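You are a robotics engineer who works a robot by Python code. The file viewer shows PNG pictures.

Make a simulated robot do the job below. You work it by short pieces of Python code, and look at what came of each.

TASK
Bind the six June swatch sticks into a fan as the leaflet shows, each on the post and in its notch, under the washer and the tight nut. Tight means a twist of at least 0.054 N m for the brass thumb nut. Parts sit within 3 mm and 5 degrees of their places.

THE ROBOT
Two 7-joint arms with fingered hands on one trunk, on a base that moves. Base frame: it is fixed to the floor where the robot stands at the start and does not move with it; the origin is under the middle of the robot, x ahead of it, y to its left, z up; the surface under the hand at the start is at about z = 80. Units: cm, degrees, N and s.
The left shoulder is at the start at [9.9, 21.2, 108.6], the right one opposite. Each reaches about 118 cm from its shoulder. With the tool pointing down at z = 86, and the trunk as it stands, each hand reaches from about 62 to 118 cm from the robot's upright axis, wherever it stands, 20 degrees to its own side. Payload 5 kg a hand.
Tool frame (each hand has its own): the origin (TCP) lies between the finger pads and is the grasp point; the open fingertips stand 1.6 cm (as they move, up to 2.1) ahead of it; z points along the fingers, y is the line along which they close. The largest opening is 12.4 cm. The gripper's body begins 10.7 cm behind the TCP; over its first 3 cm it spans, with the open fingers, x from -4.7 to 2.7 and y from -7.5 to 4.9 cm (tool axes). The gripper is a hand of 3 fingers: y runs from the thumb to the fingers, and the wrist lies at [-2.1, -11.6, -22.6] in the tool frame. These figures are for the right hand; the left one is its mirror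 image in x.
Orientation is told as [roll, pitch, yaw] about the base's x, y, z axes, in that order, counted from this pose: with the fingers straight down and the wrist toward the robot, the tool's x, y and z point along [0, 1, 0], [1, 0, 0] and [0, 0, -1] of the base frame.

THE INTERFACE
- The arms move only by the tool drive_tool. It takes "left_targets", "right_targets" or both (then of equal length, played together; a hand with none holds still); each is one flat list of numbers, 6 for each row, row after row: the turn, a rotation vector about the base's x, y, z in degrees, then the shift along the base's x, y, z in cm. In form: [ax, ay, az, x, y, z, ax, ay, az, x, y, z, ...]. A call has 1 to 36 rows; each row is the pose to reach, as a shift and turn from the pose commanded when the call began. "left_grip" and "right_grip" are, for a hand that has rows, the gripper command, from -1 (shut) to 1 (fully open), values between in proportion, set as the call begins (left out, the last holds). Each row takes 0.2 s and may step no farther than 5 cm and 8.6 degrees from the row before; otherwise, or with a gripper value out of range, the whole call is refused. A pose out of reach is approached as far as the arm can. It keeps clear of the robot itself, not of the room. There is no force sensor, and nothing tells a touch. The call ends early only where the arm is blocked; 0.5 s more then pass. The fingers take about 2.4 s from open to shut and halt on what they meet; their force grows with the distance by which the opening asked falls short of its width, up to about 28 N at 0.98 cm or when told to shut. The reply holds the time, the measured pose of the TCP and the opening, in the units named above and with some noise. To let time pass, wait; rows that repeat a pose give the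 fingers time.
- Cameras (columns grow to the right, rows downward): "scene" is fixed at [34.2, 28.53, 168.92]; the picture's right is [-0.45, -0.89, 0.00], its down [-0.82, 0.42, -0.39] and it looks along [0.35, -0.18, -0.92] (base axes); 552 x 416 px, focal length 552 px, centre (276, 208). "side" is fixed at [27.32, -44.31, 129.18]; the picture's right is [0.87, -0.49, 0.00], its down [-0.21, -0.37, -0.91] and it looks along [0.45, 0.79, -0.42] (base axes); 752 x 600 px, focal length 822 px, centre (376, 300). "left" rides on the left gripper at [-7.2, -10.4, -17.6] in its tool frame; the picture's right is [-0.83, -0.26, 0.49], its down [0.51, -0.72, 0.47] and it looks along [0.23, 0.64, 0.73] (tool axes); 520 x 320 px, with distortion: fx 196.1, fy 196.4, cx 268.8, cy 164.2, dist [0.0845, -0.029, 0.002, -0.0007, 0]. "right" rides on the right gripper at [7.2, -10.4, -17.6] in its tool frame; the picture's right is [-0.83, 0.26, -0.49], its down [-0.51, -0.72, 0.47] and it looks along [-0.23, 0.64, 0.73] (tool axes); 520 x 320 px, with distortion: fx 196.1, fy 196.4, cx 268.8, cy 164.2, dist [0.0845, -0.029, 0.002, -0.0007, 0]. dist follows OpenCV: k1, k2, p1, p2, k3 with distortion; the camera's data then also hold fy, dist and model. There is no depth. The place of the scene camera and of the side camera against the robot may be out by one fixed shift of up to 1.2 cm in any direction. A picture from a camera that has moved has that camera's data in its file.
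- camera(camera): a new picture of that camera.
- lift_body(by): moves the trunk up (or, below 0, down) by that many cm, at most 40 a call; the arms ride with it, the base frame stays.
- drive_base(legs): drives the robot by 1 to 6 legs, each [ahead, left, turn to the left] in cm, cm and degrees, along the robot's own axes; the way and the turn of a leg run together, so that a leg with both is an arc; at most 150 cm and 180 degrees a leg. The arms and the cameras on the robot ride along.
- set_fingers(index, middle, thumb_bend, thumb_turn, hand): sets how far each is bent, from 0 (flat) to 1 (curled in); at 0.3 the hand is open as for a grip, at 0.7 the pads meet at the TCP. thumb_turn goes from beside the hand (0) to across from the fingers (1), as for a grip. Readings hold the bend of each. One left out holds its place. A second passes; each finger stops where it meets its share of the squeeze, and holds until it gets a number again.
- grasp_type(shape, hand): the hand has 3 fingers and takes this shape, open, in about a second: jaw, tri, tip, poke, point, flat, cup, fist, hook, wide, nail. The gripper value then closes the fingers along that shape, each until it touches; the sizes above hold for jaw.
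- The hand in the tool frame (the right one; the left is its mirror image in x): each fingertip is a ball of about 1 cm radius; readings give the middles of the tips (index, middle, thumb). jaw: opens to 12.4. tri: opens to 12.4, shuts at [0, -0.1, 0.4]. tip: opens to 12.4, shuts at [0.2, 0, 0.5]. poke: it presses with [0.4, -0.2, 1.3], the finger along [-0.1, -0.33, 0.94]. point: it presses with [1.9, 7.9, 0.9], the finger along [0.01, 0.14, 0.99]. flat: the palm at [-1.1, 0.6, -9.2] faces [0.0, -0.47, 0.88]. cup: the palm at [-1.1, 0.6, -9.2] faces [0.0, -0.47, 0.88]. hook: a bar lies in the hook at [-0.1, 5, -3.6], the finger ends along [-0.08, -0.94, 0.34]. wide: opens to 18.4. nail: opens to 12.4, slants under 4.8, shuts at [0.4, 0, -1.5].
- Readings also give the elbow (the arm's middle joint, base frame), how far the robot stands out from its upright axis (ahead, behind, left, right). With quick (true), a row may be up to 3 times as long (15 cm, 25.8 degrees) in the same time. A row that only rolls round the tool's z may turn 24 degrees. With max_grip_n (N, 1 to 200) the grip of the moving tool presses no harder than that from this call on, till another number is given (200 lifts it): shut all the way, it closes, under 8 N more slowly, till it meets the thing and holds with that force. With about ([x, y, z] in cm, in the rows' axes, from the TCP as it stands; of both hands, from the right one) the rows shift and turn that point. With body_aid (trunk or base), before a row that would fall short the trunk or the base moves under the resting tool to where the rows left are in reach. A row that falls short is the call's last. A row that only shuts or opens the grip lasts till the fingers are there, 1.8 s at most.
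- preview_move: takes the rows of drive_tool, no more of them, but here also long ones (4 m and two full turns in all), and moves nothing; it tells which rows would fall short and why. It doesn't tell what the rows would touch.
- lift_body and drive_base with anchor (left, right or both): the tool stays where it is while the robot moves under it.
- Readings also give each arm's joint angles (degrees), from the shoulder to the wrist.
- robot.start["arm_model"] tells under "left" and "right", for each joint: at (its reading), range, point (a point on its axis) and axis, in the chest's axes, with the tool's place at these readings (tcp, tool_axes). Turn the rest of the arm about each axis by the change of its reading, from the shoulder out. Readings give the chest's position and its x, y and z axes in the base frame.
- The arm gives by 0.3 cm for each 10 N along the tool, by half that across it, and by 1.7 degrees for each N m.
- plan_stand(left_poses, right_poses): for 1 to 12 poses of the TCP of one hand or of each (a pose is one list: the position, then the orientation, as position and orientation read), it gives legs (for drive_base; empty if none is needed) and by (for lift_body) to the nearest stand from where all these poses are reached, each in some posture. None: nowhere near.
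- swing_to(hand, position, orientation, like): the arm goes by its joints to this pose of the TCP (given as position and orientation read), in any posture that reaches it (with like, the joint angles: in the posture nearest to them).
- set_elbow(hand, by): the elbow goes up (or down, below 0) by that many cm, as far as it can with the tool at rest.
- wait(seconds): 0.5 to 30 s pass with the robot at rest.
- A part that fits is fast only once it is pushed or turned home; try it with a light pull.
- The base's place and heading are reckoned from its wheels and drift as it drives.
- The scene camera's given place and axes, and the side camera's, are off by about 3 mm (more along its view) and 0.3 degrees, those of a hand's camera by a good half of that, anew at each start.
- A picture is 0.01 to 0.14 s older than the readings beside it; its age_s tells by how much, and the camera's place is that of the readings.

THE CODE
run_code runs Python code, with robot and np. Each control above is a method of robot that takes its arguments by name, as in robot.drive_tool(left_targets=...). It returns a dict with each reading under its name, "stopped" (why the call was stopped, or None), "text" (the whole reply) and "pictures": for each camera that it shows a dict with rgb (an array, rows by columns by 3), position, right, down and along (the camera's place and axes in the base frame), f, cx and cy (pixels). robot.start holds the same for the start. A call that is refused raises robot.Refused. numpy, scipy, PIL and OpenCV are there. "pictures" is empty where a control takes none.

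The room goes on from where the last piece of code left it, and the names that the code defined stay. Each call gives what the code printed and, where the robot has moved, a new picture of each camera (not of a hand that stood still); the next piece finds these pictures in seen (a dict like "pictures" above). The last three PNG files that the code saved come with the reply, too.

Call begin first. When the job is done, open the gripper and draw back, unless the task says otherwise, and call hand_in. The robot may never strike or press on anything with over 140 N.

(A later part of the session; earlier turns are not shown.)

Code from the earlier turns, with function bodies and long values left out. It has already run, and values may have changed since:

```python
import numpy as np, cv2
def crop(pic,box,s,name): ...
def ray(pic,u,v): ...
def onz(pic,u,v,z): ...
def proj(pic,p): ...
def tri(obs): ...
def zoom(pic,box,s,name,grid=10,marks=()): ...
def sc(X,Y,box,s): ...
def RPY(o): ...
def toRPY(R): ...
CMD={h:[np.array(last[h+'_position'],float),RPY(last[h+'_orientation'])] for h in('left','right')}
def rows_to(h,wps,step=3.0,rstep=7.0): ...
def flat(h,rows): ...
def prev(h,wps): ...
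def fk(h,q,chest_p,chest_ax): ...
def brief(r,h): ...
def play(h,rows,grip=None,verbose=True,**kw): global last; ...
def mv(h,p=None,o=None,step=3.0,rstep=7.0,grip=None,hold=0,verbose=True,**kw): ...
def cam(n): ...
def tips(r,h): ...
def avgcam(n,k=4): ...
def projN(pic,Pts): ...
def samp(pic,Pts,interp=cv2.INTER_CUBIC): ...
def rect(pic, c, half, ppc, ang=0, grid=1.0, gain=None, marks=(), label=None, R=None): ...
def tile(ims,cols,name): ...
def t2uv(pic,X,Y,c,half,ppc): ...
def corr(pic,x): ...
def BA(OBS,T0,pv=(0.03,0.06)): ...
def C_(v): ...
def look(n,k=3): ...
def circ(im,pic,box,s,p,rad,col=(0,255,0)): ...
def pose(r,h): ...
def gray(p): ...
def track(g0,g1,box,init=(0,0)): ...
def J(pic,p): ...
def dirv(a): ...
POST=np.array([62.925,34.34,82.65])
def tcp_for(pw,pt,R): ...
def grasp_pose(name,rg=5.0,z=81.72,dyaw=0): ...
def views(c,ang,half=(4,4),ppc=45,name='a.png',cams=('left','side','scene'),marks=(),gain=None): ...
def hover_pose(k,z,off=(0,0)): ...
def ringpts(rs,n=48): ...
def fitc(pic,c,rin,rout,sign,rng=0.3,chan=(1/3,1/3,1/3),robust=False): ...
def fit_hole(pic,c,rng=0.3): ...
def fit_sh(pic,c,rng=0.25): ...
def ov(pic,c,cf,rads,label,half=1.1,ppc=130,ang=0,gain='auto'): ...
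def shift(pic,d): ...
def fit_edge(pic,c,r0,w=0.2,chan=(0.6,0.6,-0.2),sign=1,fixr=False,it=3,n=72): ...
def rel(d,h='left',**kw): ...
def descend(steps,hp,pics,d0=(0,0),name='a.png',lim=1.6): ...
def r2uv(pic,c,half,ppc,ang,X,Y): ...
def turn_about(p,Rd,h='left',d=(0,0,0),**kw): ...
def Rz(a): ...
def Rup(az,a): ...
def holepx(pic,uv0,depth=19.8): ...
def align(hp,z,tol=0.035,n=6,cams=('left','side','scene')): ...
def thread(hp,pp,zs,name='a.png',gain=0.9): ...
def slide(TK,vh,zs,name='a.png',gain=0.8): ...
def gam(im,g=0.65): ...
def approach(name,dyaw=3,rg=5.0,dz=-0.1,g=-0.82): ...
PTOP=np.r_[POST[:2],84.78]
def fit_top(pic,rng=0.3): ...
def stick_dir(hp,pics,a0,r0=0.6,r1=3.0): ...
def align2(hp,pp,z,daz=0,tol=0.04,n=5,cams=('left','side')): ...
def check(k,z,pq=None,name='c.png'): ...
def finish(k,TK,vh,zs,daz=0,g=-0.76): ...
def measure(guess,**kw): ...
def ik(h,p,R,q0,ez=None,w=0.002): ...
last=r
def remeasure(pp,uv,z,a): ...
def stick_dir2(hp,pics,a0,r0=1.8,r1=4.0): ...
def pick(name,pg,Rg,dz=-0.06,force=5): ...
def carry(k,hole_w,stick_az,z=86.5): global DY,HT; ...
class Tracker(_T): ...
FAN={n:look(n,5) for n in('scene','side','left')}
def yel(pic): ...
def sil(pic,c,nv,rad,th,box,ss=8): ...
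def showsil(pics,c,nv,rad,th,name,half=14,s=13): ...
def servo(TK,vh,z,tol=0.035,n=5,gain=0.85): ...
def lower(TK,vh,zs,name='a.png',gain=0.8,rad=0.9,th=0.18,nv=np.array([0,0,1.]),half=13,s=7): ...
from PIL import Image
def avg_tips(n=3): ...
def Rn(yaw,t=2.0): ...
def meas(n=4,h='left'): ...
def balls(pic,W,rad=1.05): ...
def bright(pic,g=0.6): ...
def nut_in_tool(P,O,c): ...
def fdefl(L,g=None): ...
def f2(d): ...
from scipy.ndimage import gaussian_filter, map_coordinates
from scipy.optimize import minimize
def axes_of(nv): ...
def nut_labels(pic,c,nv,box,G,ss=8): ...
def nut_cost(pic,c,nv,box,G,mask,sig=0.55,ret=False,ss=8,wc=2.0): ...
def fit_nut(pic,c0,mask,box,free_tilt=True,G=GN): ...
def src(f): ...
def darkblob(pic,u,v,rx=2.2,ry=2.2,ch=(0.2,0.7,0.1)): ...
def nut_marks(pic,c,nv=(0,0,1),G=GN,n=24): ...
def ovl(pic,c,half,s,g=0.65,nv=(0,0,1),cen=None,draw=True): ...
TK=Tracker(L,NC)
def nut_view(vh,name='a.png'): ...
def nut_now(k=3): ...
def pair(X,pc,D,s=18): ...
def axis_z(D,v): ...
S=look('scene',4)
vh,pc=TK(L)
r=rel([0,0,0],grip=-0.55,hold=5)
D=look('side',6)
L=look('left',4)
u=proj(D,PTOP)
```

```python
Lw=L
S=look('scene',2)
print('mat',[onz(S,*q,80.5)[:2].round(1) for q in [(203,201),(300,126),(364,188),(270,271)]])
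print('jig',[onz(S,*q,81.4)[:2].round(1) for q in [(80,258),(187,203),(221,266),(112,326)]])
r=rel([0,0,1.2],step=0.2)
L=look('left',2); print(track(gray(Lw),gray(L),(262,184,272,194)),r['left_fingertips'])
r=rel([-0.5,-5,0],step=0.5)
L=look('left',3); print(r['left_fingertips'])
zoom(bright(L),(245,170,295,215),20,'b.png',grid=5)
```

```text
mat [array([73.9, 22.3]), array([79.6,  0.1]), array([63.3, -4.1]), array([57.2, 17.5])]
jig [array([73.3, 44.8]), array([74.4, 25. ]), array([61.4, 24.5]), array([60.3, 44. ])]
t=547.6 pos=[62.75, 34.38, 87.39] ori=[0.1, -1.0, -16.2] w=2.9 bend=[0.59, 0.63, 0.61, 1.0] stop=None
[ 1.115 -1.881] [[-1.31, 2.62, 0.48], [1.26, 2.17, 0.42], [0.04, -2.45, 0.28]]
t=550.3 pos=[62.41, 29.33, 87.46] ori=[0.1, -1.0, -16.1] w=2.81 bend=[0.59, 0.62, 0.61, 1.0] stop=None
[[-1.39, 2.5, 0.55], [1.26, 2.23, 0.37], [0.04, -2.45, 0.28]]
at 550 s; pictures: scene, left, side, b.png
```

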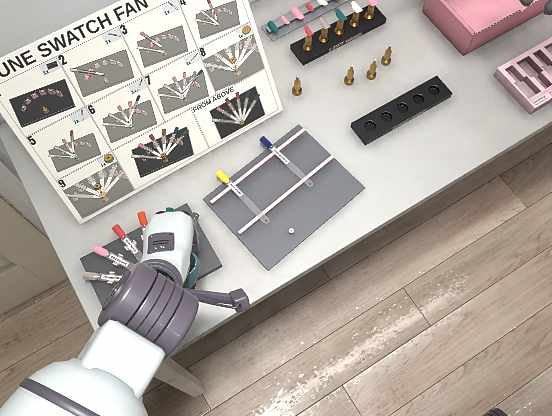

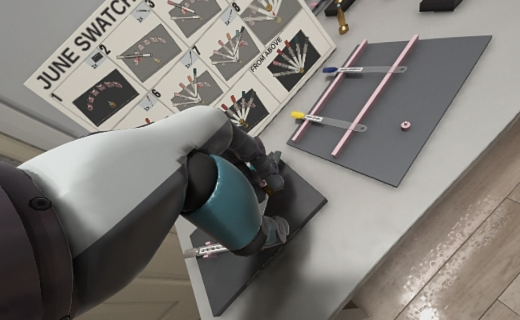

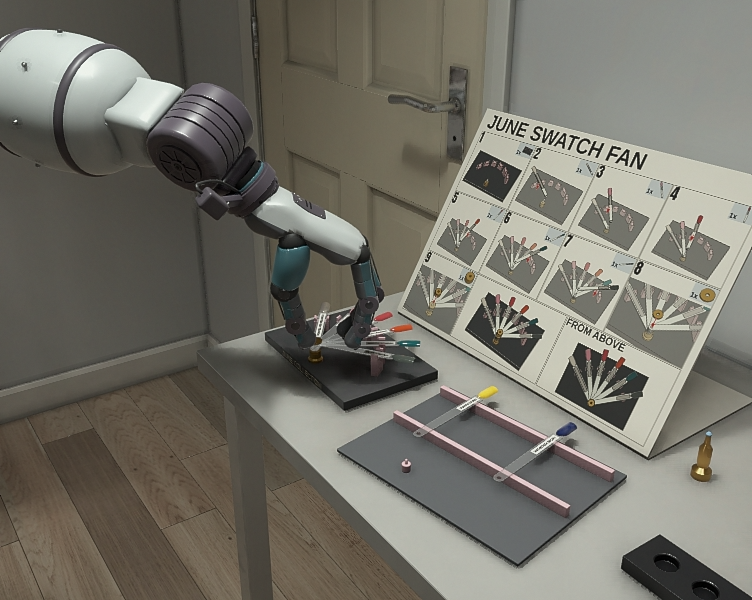

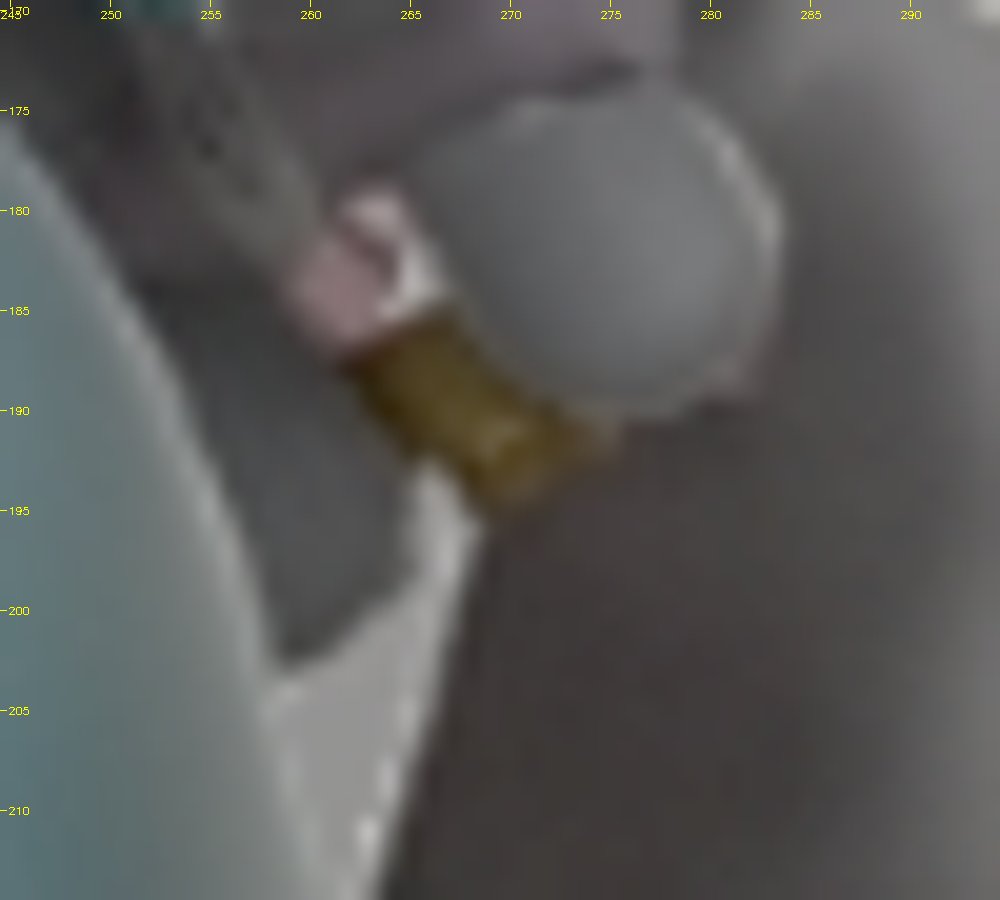

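```python
r=rel([-0.7,-7.5,0],step=0.6)
r=rel([0,-2.0,-3.3],step=0.4)
P=np.array(r['left_position']); R=CMD['left'][1]
pn=CMD['left'][0]+R@np.array([-0.06,2.35,0.5]); print(pn)
r=turn_about(pn,Rz(-98),rstep=3,hold=1)
print(r['left_fingertips'],r['left_joint angles'])
D=look('side',6); L=look('left',4); S=look('scene',3)
u=proj(D,pn)
zoom(bright(D,0.6),(int(u[0])-28,int(u[1])-28,int(u[0])+28,int(u[1])+22),18,'a.png',grid=5)
zoom(bright(L),(245,170,295,215),20,'b.png',grid=5)
```

```text
t=553.5 pos=[61.65, 21.78, 87.39] ori=[0.1, -1.0, -16.2] w=2.79 bend=[0.59, 0.62, 0.61, 1.0] stop=None
t=556.1 pos=[61.69, 19.82, 84.1] ori=[0.1, -1.0, -16.2] w=2.83 bend=[0.59, 0.61, 0.61, 1.0] stop=None
[63.957 19.256 83.618]
t=563.2 pos=[65.06, 21.23, 84.18] ori=[0.0, -0.7, -113.9] w=2.83 bend=[0.59, 0.61, 0.61, 1.0] stop=None
[[-1.49, 2.46, 0.58], [1.2, 2.4, 0.49], [0.04, -2.45, 0.28]] [-47.0, 123.8, 71.4, 101.9, 130.6, -67.8, -81.0]
at 563 s; pictures: scene, left, side, a.png, b.png
```

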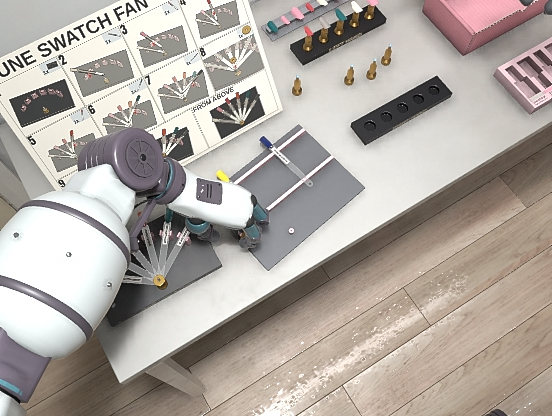

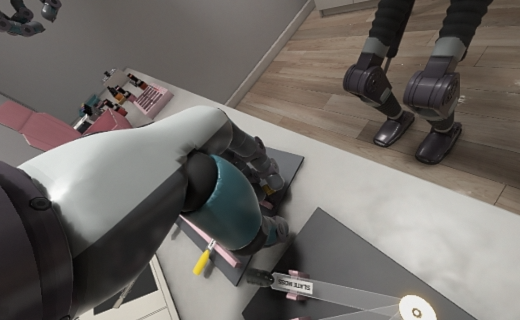

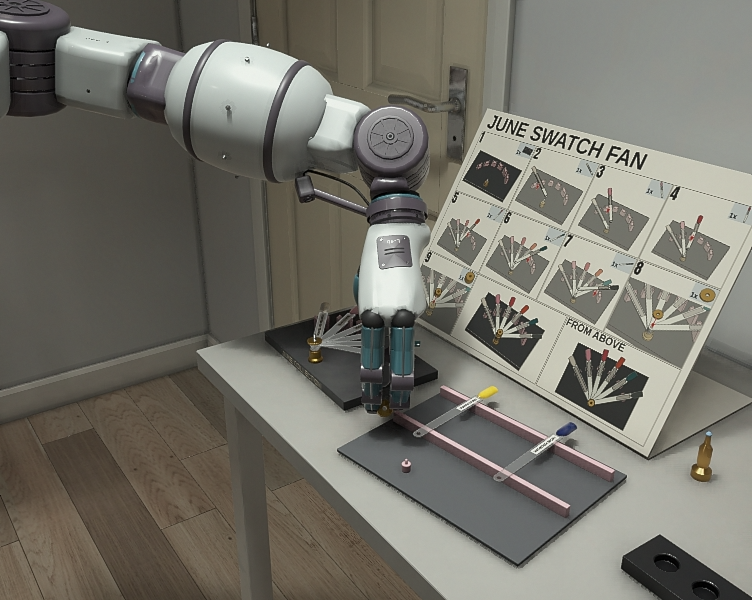

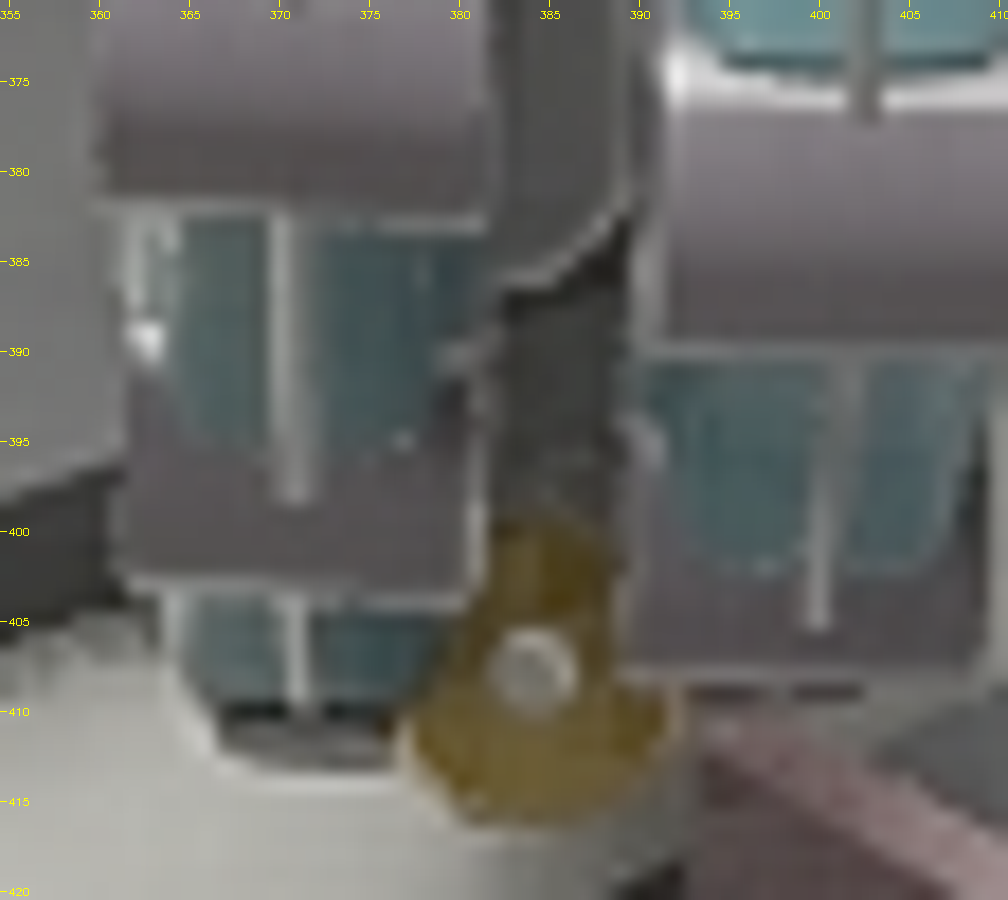

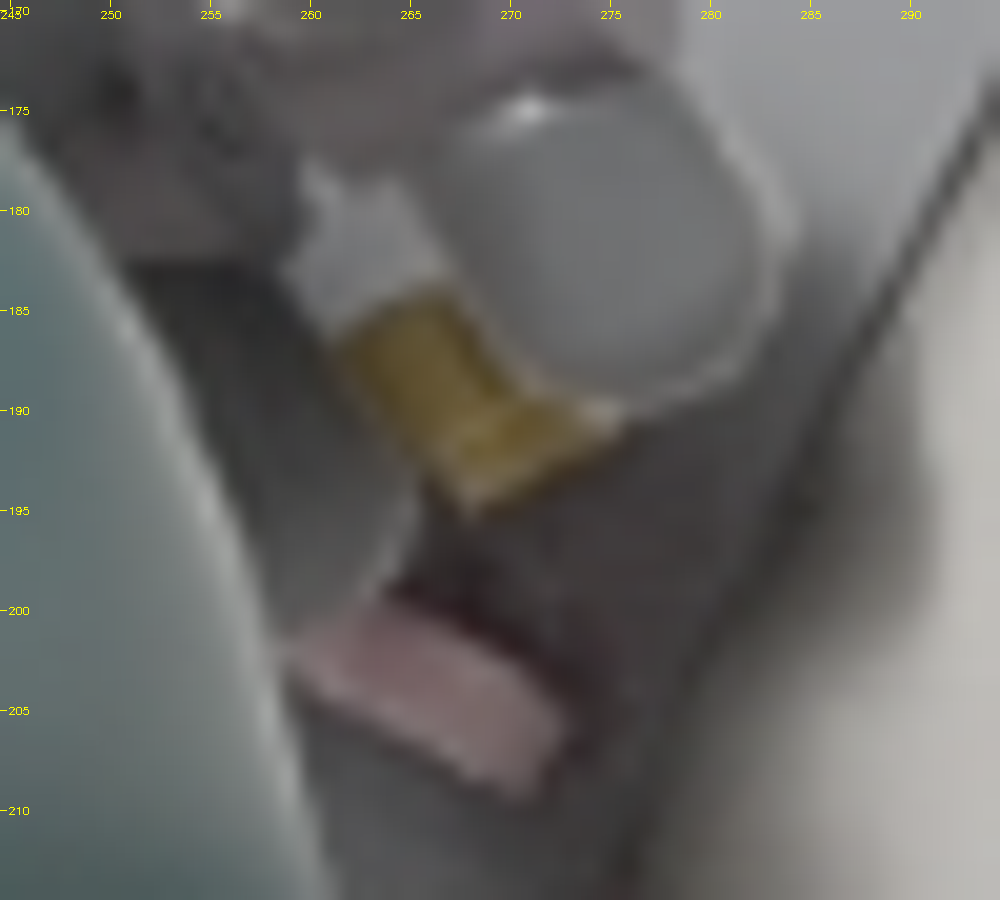

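```python
P=np.array(r['left_position']); O=r['left_orientation']; R=RPY(O); T=np.array(r['left_fingertips'])
top,res=tri([(L,265.7,184.4),(D,384,407.8)]); bot,res2=tri([(L,272,193.2),(D,384,407.8)])
print(top,res,bot,res2,np.linalg.norm(top-bot))
print('tool',R.T@(top-P),R.T@(bot-P)); ax=(top-bot)/np.linalg.norm(top-bot); print(ax,np.degrees(np.arccos(ax[2])))
W=P+T@R.T; print(W)
zoom(bright(D,0.6),(356,380,412,425),18,'a.png',grid=5,marks=balls(D,W[:2],0.95))
u=proj(S,top); zoom(bright(S,0.7),(int(u[0])-22,int(u[1])-22,int(u[0])+22,int(u[1])+22),20,'b.png',grid=5,marks=[u,proj(S,bot)])
```

```text
[63.615 18.471 83.204] [array([ 0.7, -0.3]), array([ 0.9, -0.3])] [64.032 19.44  82.481] [array([-0.3,  0.1]), array([-0.3,  0.1])] 1.27884373925585
tool [-0.204  3.095  1.014] [-0.215  2.032  1.724]
[-0.326 -0.757  0.566] 55.556605369621956
[[62.698 19.578 83.63 ]
 [65.182 18.544 83.719]
 [66.088 23.45  83.87 ]]
at 563 s; pictures: a.png, b.png
```

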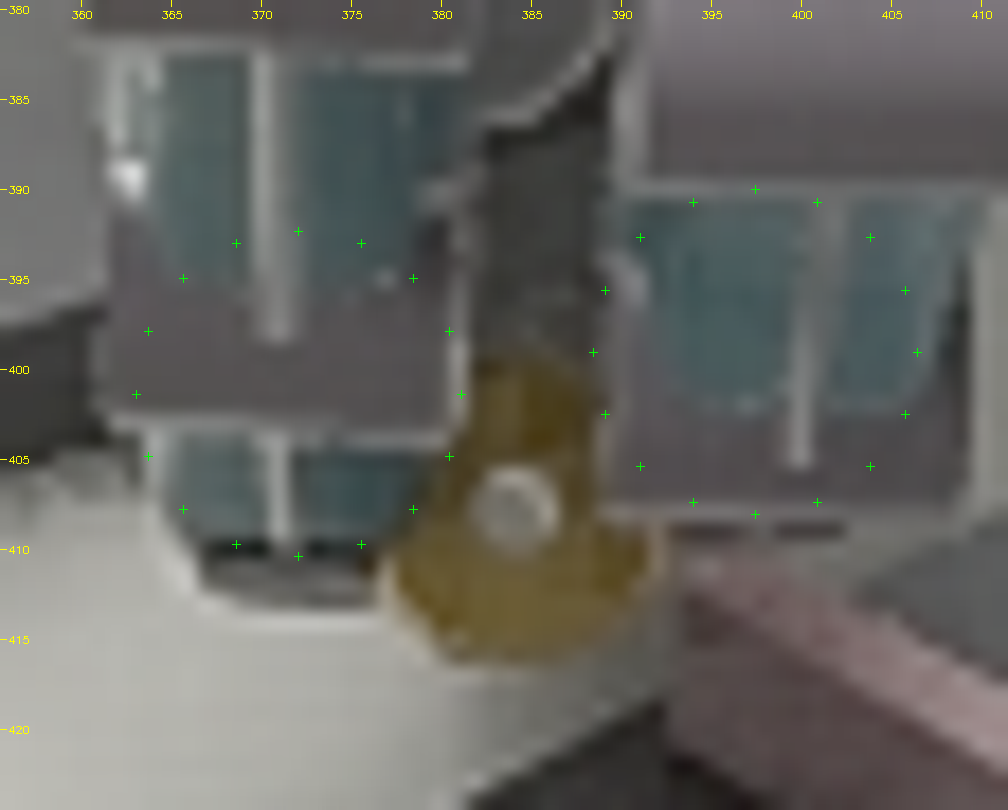

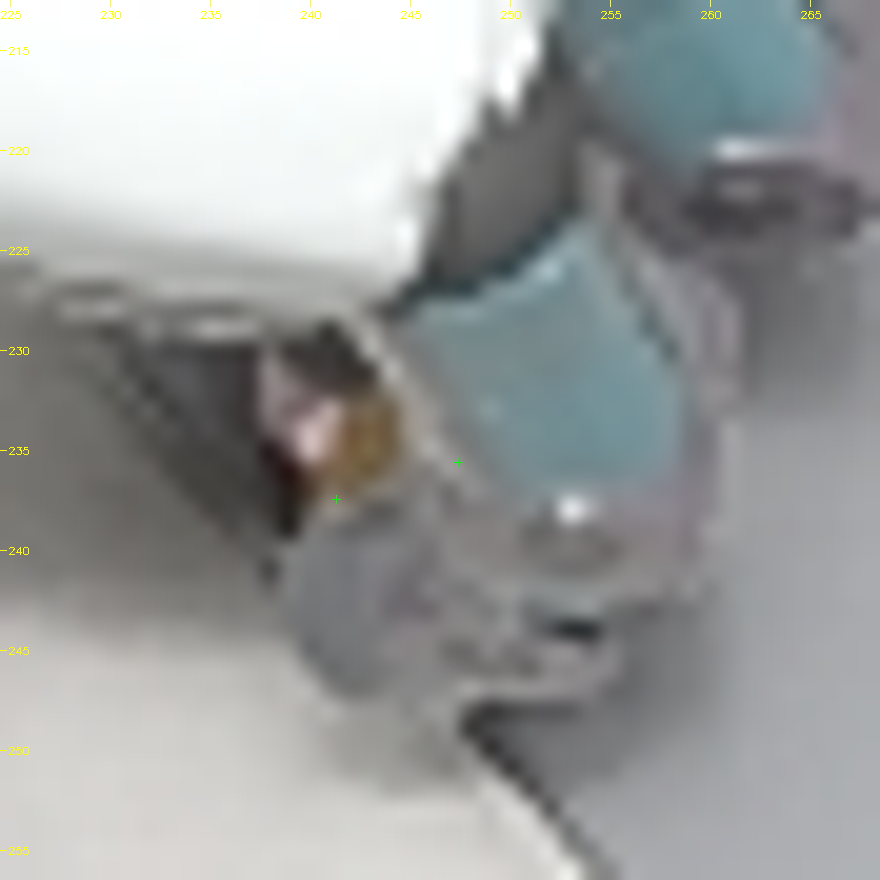

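```python
robot.grasp_type(shape='tri',hand='right')
r2=rel([0,0,0],h='right',grip=-0.55,hold=4,max_grip_n=200); print(r2['right_fingertips'])
for tb,tt in ((0.45,1.0),(0.45,0.5),(0.45,0.0),(0.8,0.0),(0.1,0.0)):
    r2=robot.set_fingers(thumb_bend=tb,thumb_turn=tt,hand='right'); print(tb,tt,r2['right_fingertips'],r2['right_bend'])
print(r2['left_fingertips'])
NT=np.array([-0.21,2.03,1.72])
for yaw in (0,-30,-60):
    wps=[(tcp_for(np.array([61.5,15.8,82.5]),NT,Rn(yaw,t)),Rn(yaw,t)) for t in (1,20,40,55)]
    print(yaw); prev('left',wps)
```

```text
t=566.9 pos=[68.08, -31.88, 106.15] ori=[0.3, 0.0, 30.1] w=2.87 bend=[0.61, 0.61, 0.61, 1.0] stop=None
[[1.23, 2.27, 0.47], [-1.29, 2.43, 0.47], [0.09, -2.46, 0.31]]
0.45 1.0 [[1.23, 2.27, 0.47], [-1.29, 2.43, 0.47], [-0.03, -4.97, 0.27]] [0.61, 0.61, 0.49, 1.0]
0.45 0.5 [[1.23, 2.27, 0.47], [-1.29, 2.43, 0.47], [3.7, -5.14, 0.03]] [0.61, 0.61, 0.49, 0.82]
0.45 0.0 [[1.23, 2.27, 0.47], [-1.29, 2.43, 0.47], [7.21, -4.88, -1.29]] [0.61, 0.61, 0.48, 0.61]
0.8 0.0 [[1.23, 2.27, 0.47], [-1.29, 2.43, 0.47], [7.42, 1.6, -2.92]] [0.61, 0.61, 0.82, 0.37]
0.1 0.0 [[1.23, 2.27, 0.47], [-1.29, 2.43, 0.47], [13.26, -5.18, -10.44]] [0.61, 0.61, 0.11, 0.06]
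[[-1.5, 2.47, 0.51], [1.16, 2.32, 0.55], [0.04, -2.45, 0.28]]
0
left hand would fall short: row 3, 4, 5 (row 3: joint 4 at its end (1 is at the shoulder); short by 0.5 cm and 11.0 degrees; another posture of the arm reaches the last pose; with body_aid the robot looks for a place from which the rows are in reach)
left fingertips at the last pose, as now bent (base frame): [[60.7, 14.4, 83.6], [60.6, 17.1, 83.5], [57.7, 15.9, 79.7]]
-30
every row is in reach
left fingertips at the last pose, as now bent (base frame): [[60.2, 14.9, 83.6], [61.4, 17.3, 83.5], [58.3, 17.8, 79.7]]
-60
left hand would fall short: row 3, 4 (row 3: joint 1, 5 at its end (1 is at the shoulder); short by 0.3 cm and 4.0 degrees; another posture of the arm reaches the last pose; with body_aid the robot looks for a place from which the rows are in reach)
left fingertips at the last pose, as now bent (base frame): [[60.0, 15.7, 83.6], [62.3, 17.1, 83.5], [59.8, 19.1, 79.7]]
at 573 s; pictures: scene, right, side
```

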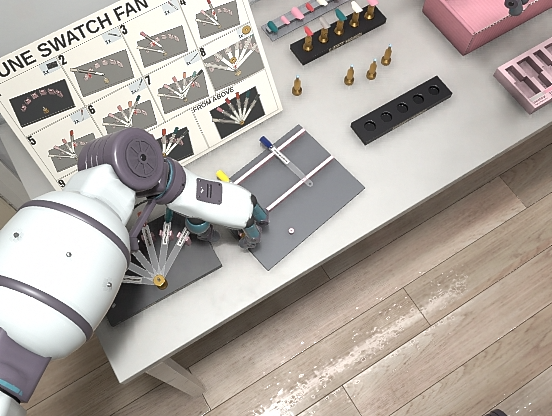

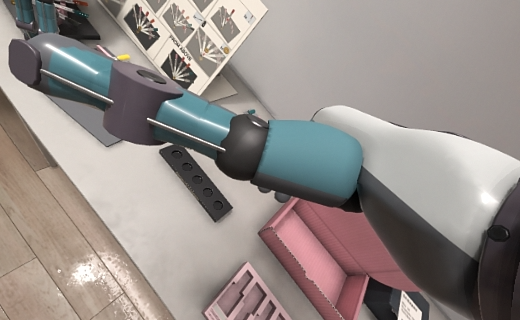

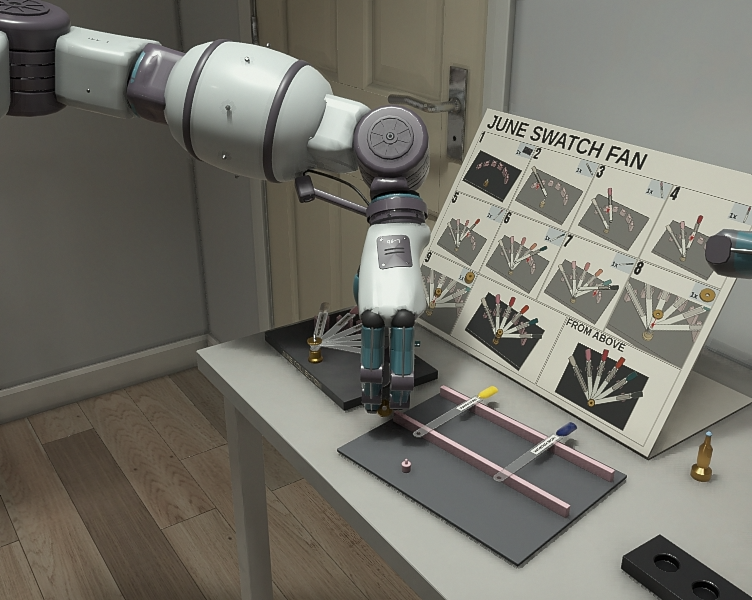

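```python
robot.set_fingers(thumb_bend=0.45,thumb_turn=1.0,hand='right'); robot.grasp_type(shape='nail',hand='right')
pn=CMD['left'][0]+CMD['left'][1]@NT
r=turn_about(pn,Rz(86),rstep=3,d=(-2.0,-2.0,0))
Rq=Rn(-28,1); SP=np.array([61.6,15.8])
r=mv('left',tcp_for(np.r_[SP,82.2],NT,Rq),Rq,step=0.4)
print(r['left_fingertips'])
r=robot.set_fingers(thumb_bend=0.45,hand='left'); print(r['left_fingertips'])
r=robot.set_fingers(thumb_turn=0.0,hand='left'); print(r['left_fingertips'])
r=robot.set_fingers(thumb_bend=0.08,hand='left'); print(r['left_fingertips'])
D=look('side',4); L=look('left',3)
u=proj(D,np.r_[SP,82.2])
zoom(bright(D,0.6),(int(u[0])-28,int(u[1])-28,int(u[0])+28,int(u[1])+22),18,'a.png',grid=5)
zoom(bright(L),(245,170,295,215),20,'b.png',grid=5)
```

```text
t=581.9 pos=[60.23, 18.67, 84.24] ori=[0.2, -1.1, -28.0] w=2.87 bend=[0.61, 0.61, 0.61, 1.0] stop=None
t=583.3 pos=[59.91, 16.78, 83.9] ori=[0.2, -1.1, -28.2] w=2.89 bend=[0.61, 0.61, 0.61, 1.0] stop=None
[[-1.23, 2.36, 0.5], [1.28, 2.27, 0.53], [0.04, -2.45, 0.28]]
[[-1.23, 2.36, 0.5], [1.28, 2.27, 0.53], [0.39, -4.86, 0.41]]
[[-1.23, 2.36, 0.5], [1.28, 2.27, 0.53], [-1.43, -5.19, 0.43]]
[[-1.23, 2.36, 0.5], [1.28, 2.27, 0.53], [-2.43, -8.5, -0.42]]
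at 589 s; pictures: scene, right, left, side, a.png, b.png
```

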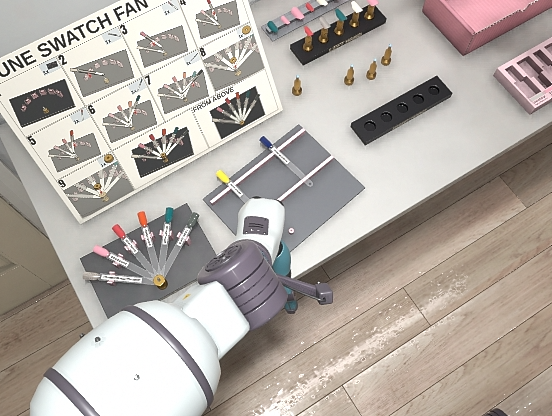

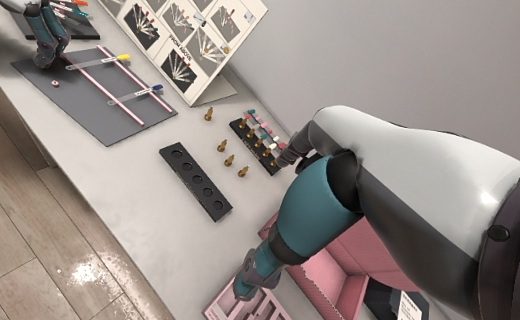

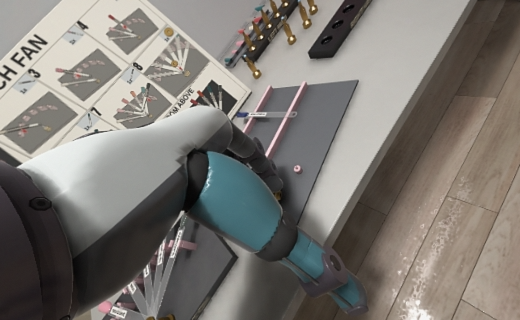

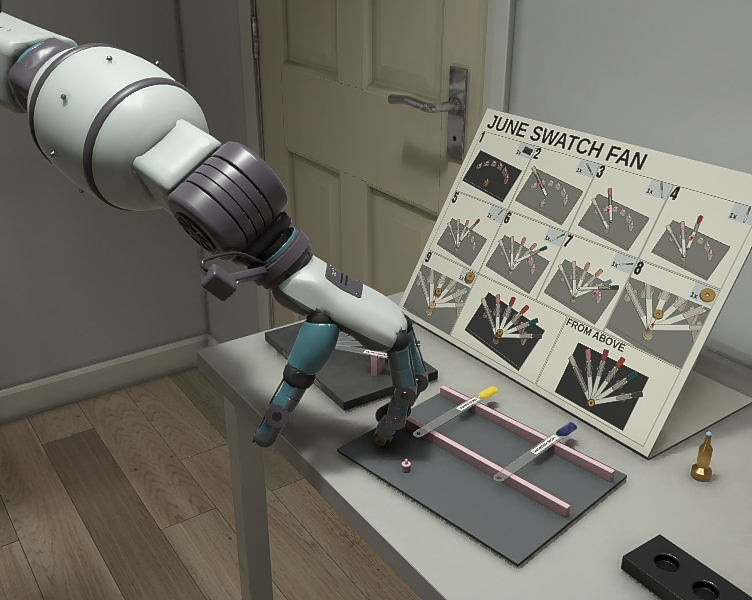

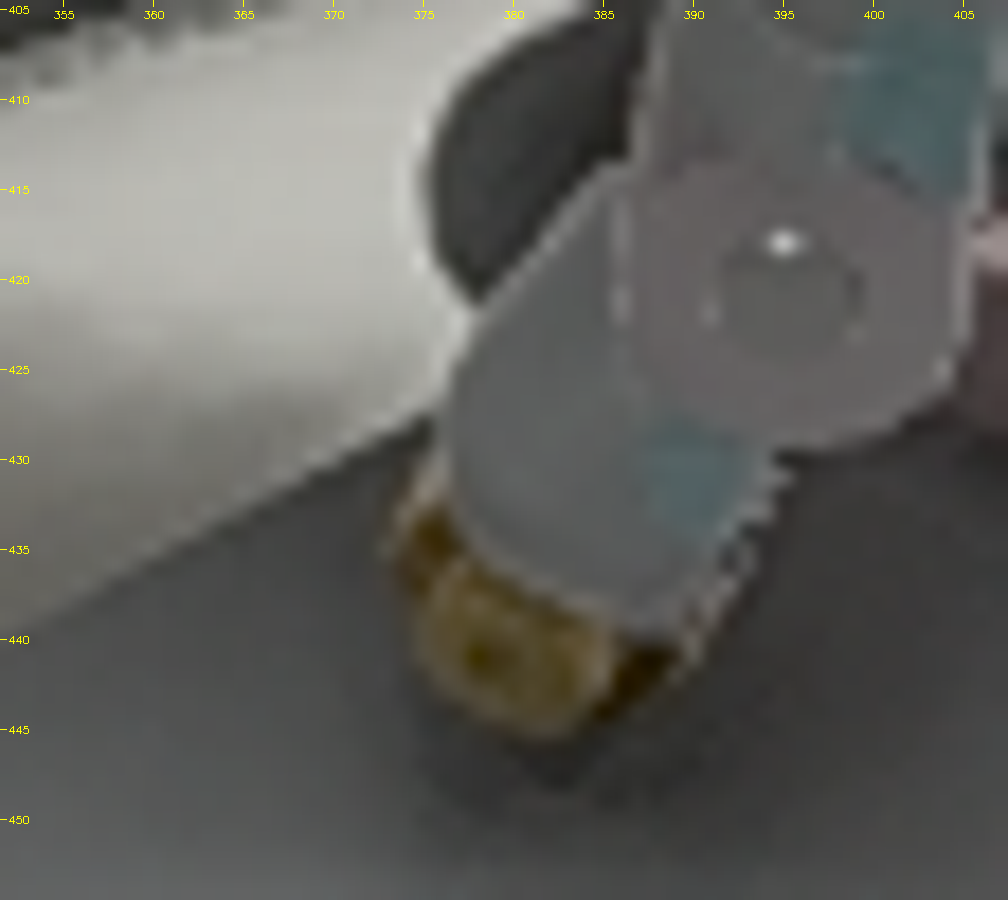

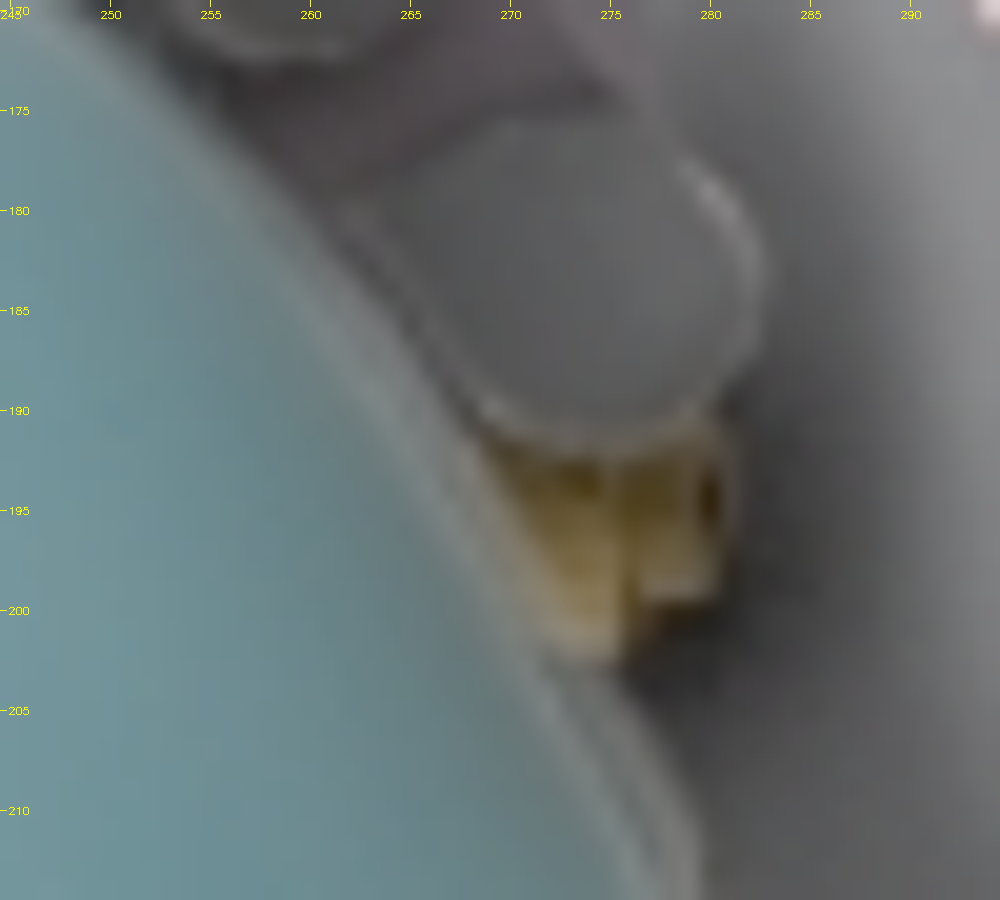

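```python
rel([0,0,6],step=1.0)
robot.grasp_type(shape='nail',hand='left')
r=mv('left',[59,25,93],[0,0,-35],grip=-0.55,max_grip_n=200)
D=look('side',6); L=look('left',4); S=look('scene',5)
c=onz(D,380,438,81.4); print(c)
ims=[]
for pic,hh in ((D,18),(S,12),(L,12)):
    u=proj(pic,c).round().astype(int); ims.append(zoom(bright(pic,0.75),(u[0]-hh,u[1]-hh,u[0]+hh,u[1]+hh),288//hh,None,grid=5))
tile(ims,3,'a.png')
```

```text
t=592.6 pos=[59.91, 16.92, 90.01] ori=[0.2, -1.1, -28.2] w=13.12 bend=[0.61, 0.61, 0.02, 0.44] stop=None
t=594.9 pos=[58.84, 24.95, 93.28] ori=[-0.2, -0.2, -35.2] w=4.75 bend=[0.59, 0.93, 0.43, 1.0] stop=None
[61.716 16.168 81.4  ]
at 598 s; pictures: scene, left, side, a.png
```

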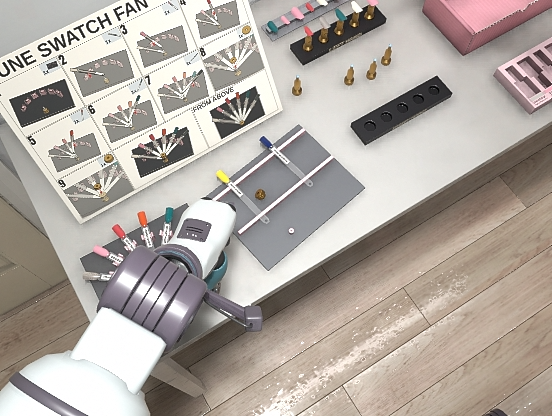

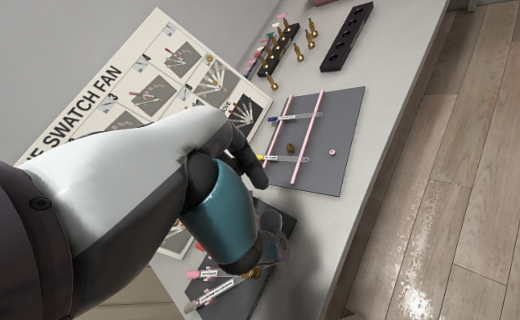

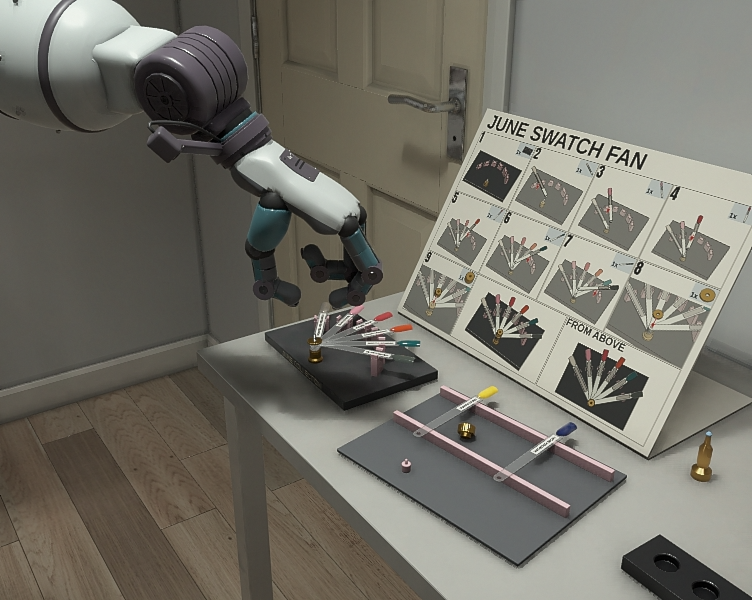

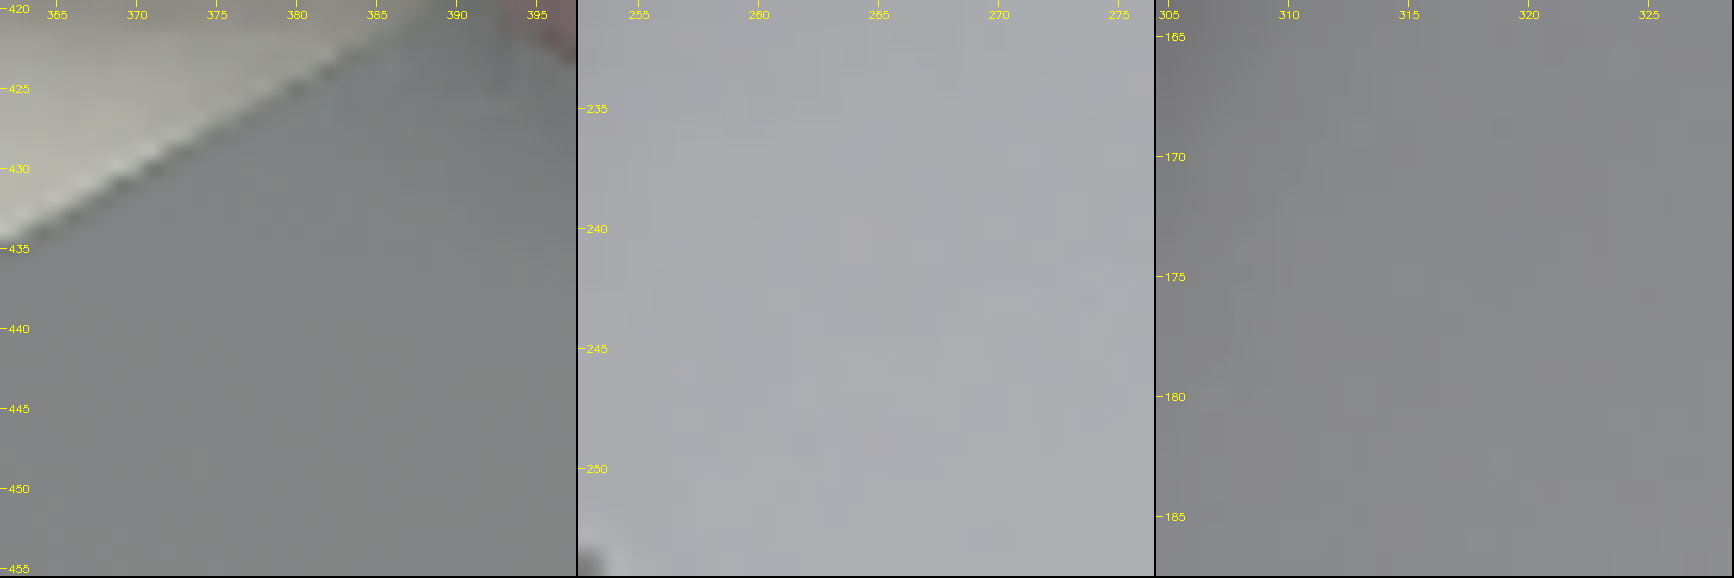

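```python
c,res=tri([(D,466,431),(S,260.3,194.3)]); print(c,res)
ims=[]
for pic,hh in ((D,18),(S,12),(L,12)):
    u=proj(pic,c).round().astype(int); ims.append(zoom(bright(pic,0.75),(u[0]-hh,u[1]-hh,u[0]+hh,u[1]+hh),288//hh,None,grid=5))
tile(ims,3,'a.png')
zoom(S,(195,115,375,280),6,'b.png',grid=20)
```

```text
[70.139 12.931 81.361] [array([-0.1,  0.1]), array([-0. , -0.1])]
at 598 s; pictures: a.png, b.png
```

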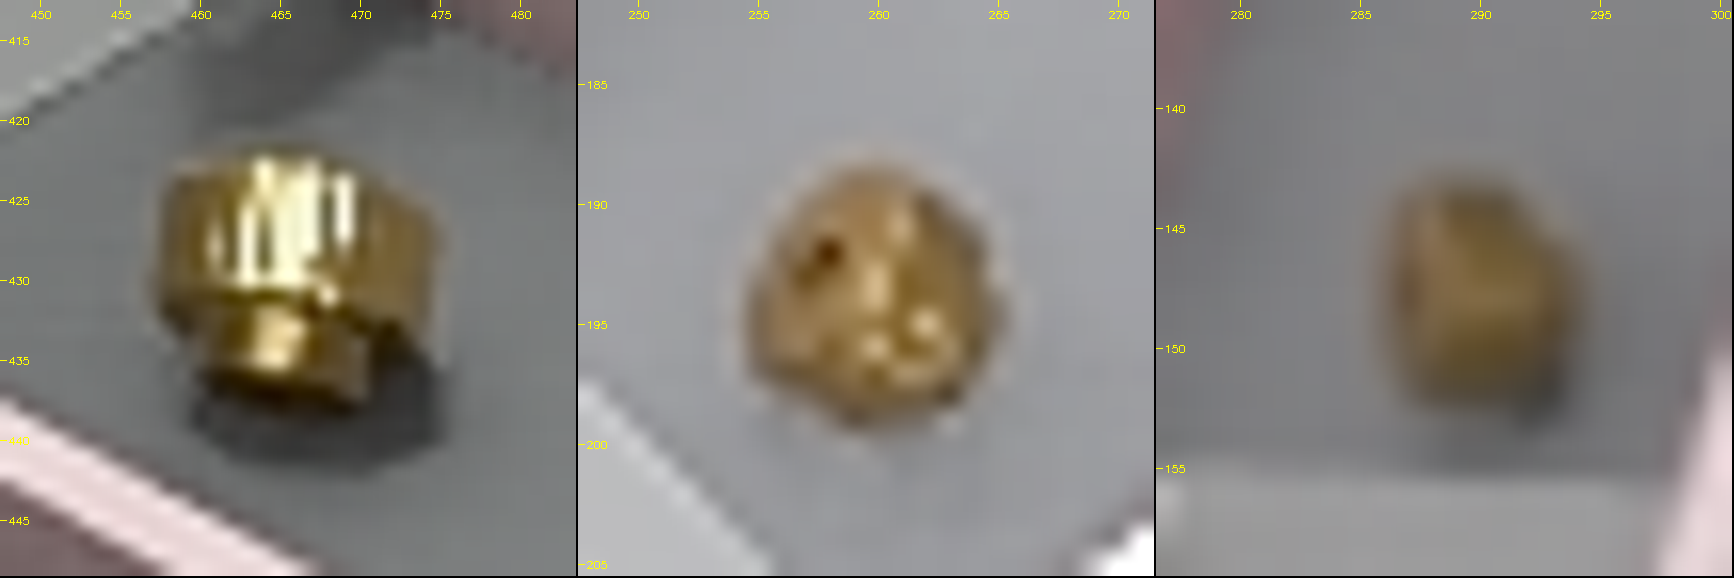

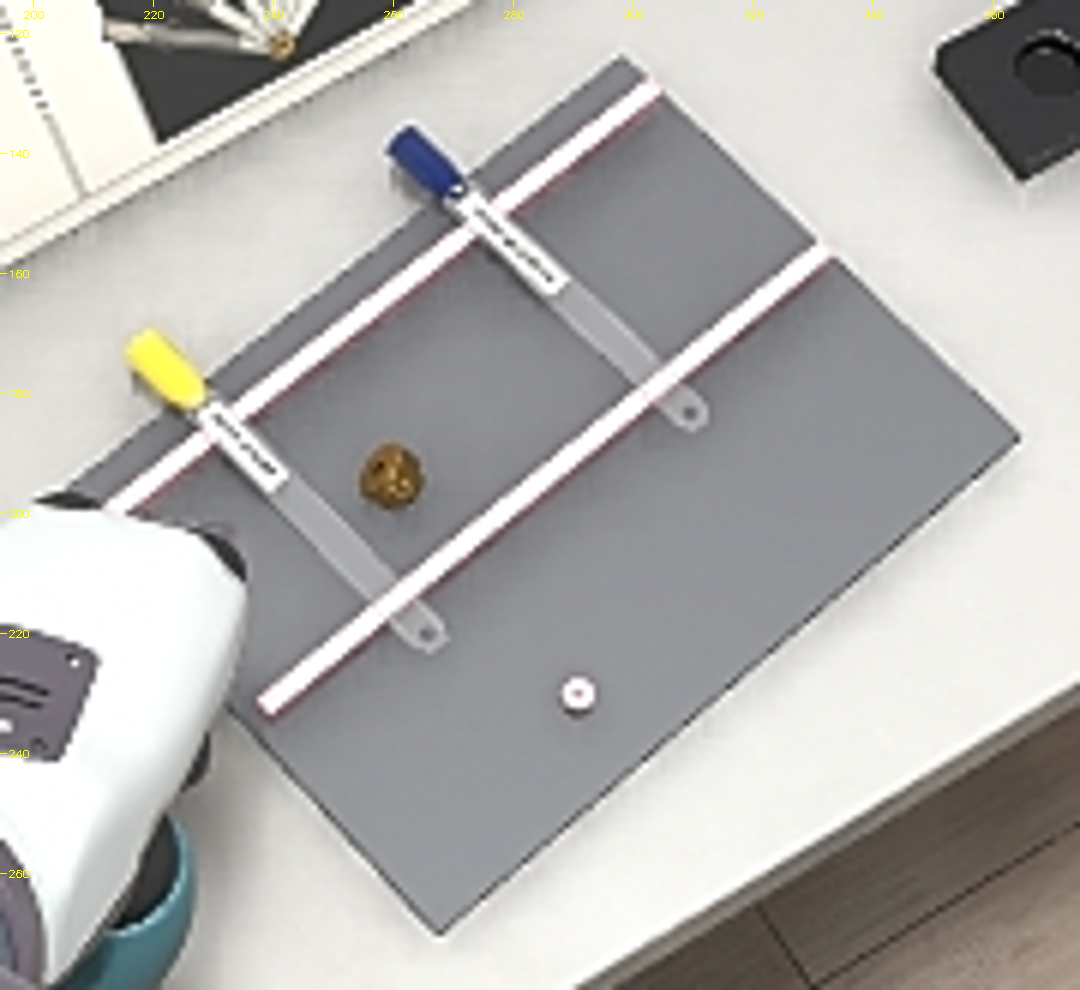

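```python
def brass(pic):
    im=np.asarray(pic['rgb'],float); return (im[...,0]-im[...,2])/(im.sum(-1)+30)
def sil_cost(pic,c,nv,G,box,ret=False,ss=8):
    lab=nut_labels(pic,c,nv,box,G,ss); H,W=box[3]-box[1],box[2]-box[0]
    m=gaussian_filter((lab>0).astype(float),0.8*ss).reshape(H,ss,W,ss).mean((1,3))
    y=np.clip(brass(pic)[box[1]:box[3],box[0]:box[2]],-0.02,0.13)
    X=np.c_[np.ones(m.size),m.ravel()]; co=np.linalg.lstsq(X,y.ravel(),rcond=None)[0]
    return np.sum((X@co-y.ravel())**2)
def nvec(az,t): return np.array([np.sin(np.radians(t))*np.cos(np.radians(az)),np.sin(np.radians(t))*np.sin(np.radians(az)),np.cos(np.radians(t))])
GN=np.array([0.89,0.88,0.55,1.35,0.06,0.2])
def fit_pose(pics,c0,az,t,G=GN):
    boxes=[]
    for pic,hh in pics:
        u=proj(pic,c0).round().astype(int); boxes.append((u[0]-hh,u[1]-hh,u[0]+hh,u[1]+hh))
    def f(x):
        n=nvec(az+x[3]*100,t+x[4]*100); c=c0+x[:3]+0.45*n
        return sum(sil_cost(p,c,n,G,b) for (p,hh),b in zip(pics,boxes))
    x0=np.zeros(5); o=minimize(f,x0,method='Nelder-Mead',options=dict(maxfev=700,initial_simplex=np.vstack([x0,0.08*np.eye(5)])))
    x=o.x; return c0+x[:3],az+x[3]*100,t+x[4]*100,o.fun
cb,az,tl,fv=fit_pose([(D,13),(S,9)],np.array([70.2,13.0,81.42]),47,50); print(cb,az,tl,fv)
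n=nvec(az,tl)
tile([ovl(p,cb+0.45*n,hh,288//hh,nv=n,cen=proj(p,cb)) for p,hh in ((D,16),(S,12),(L,12))],3,'a.png')
im=rect(S,np.r_[cb[:2],81.8],(6,6),75,grid=1.0); Image.fromarray(im).save('b.png')
```

```text
[70.257 13.072 81.487] 46.56236573352921 56.09070098018363 0.182907738904865
at 598 s; pictures: a.png, b.png
```

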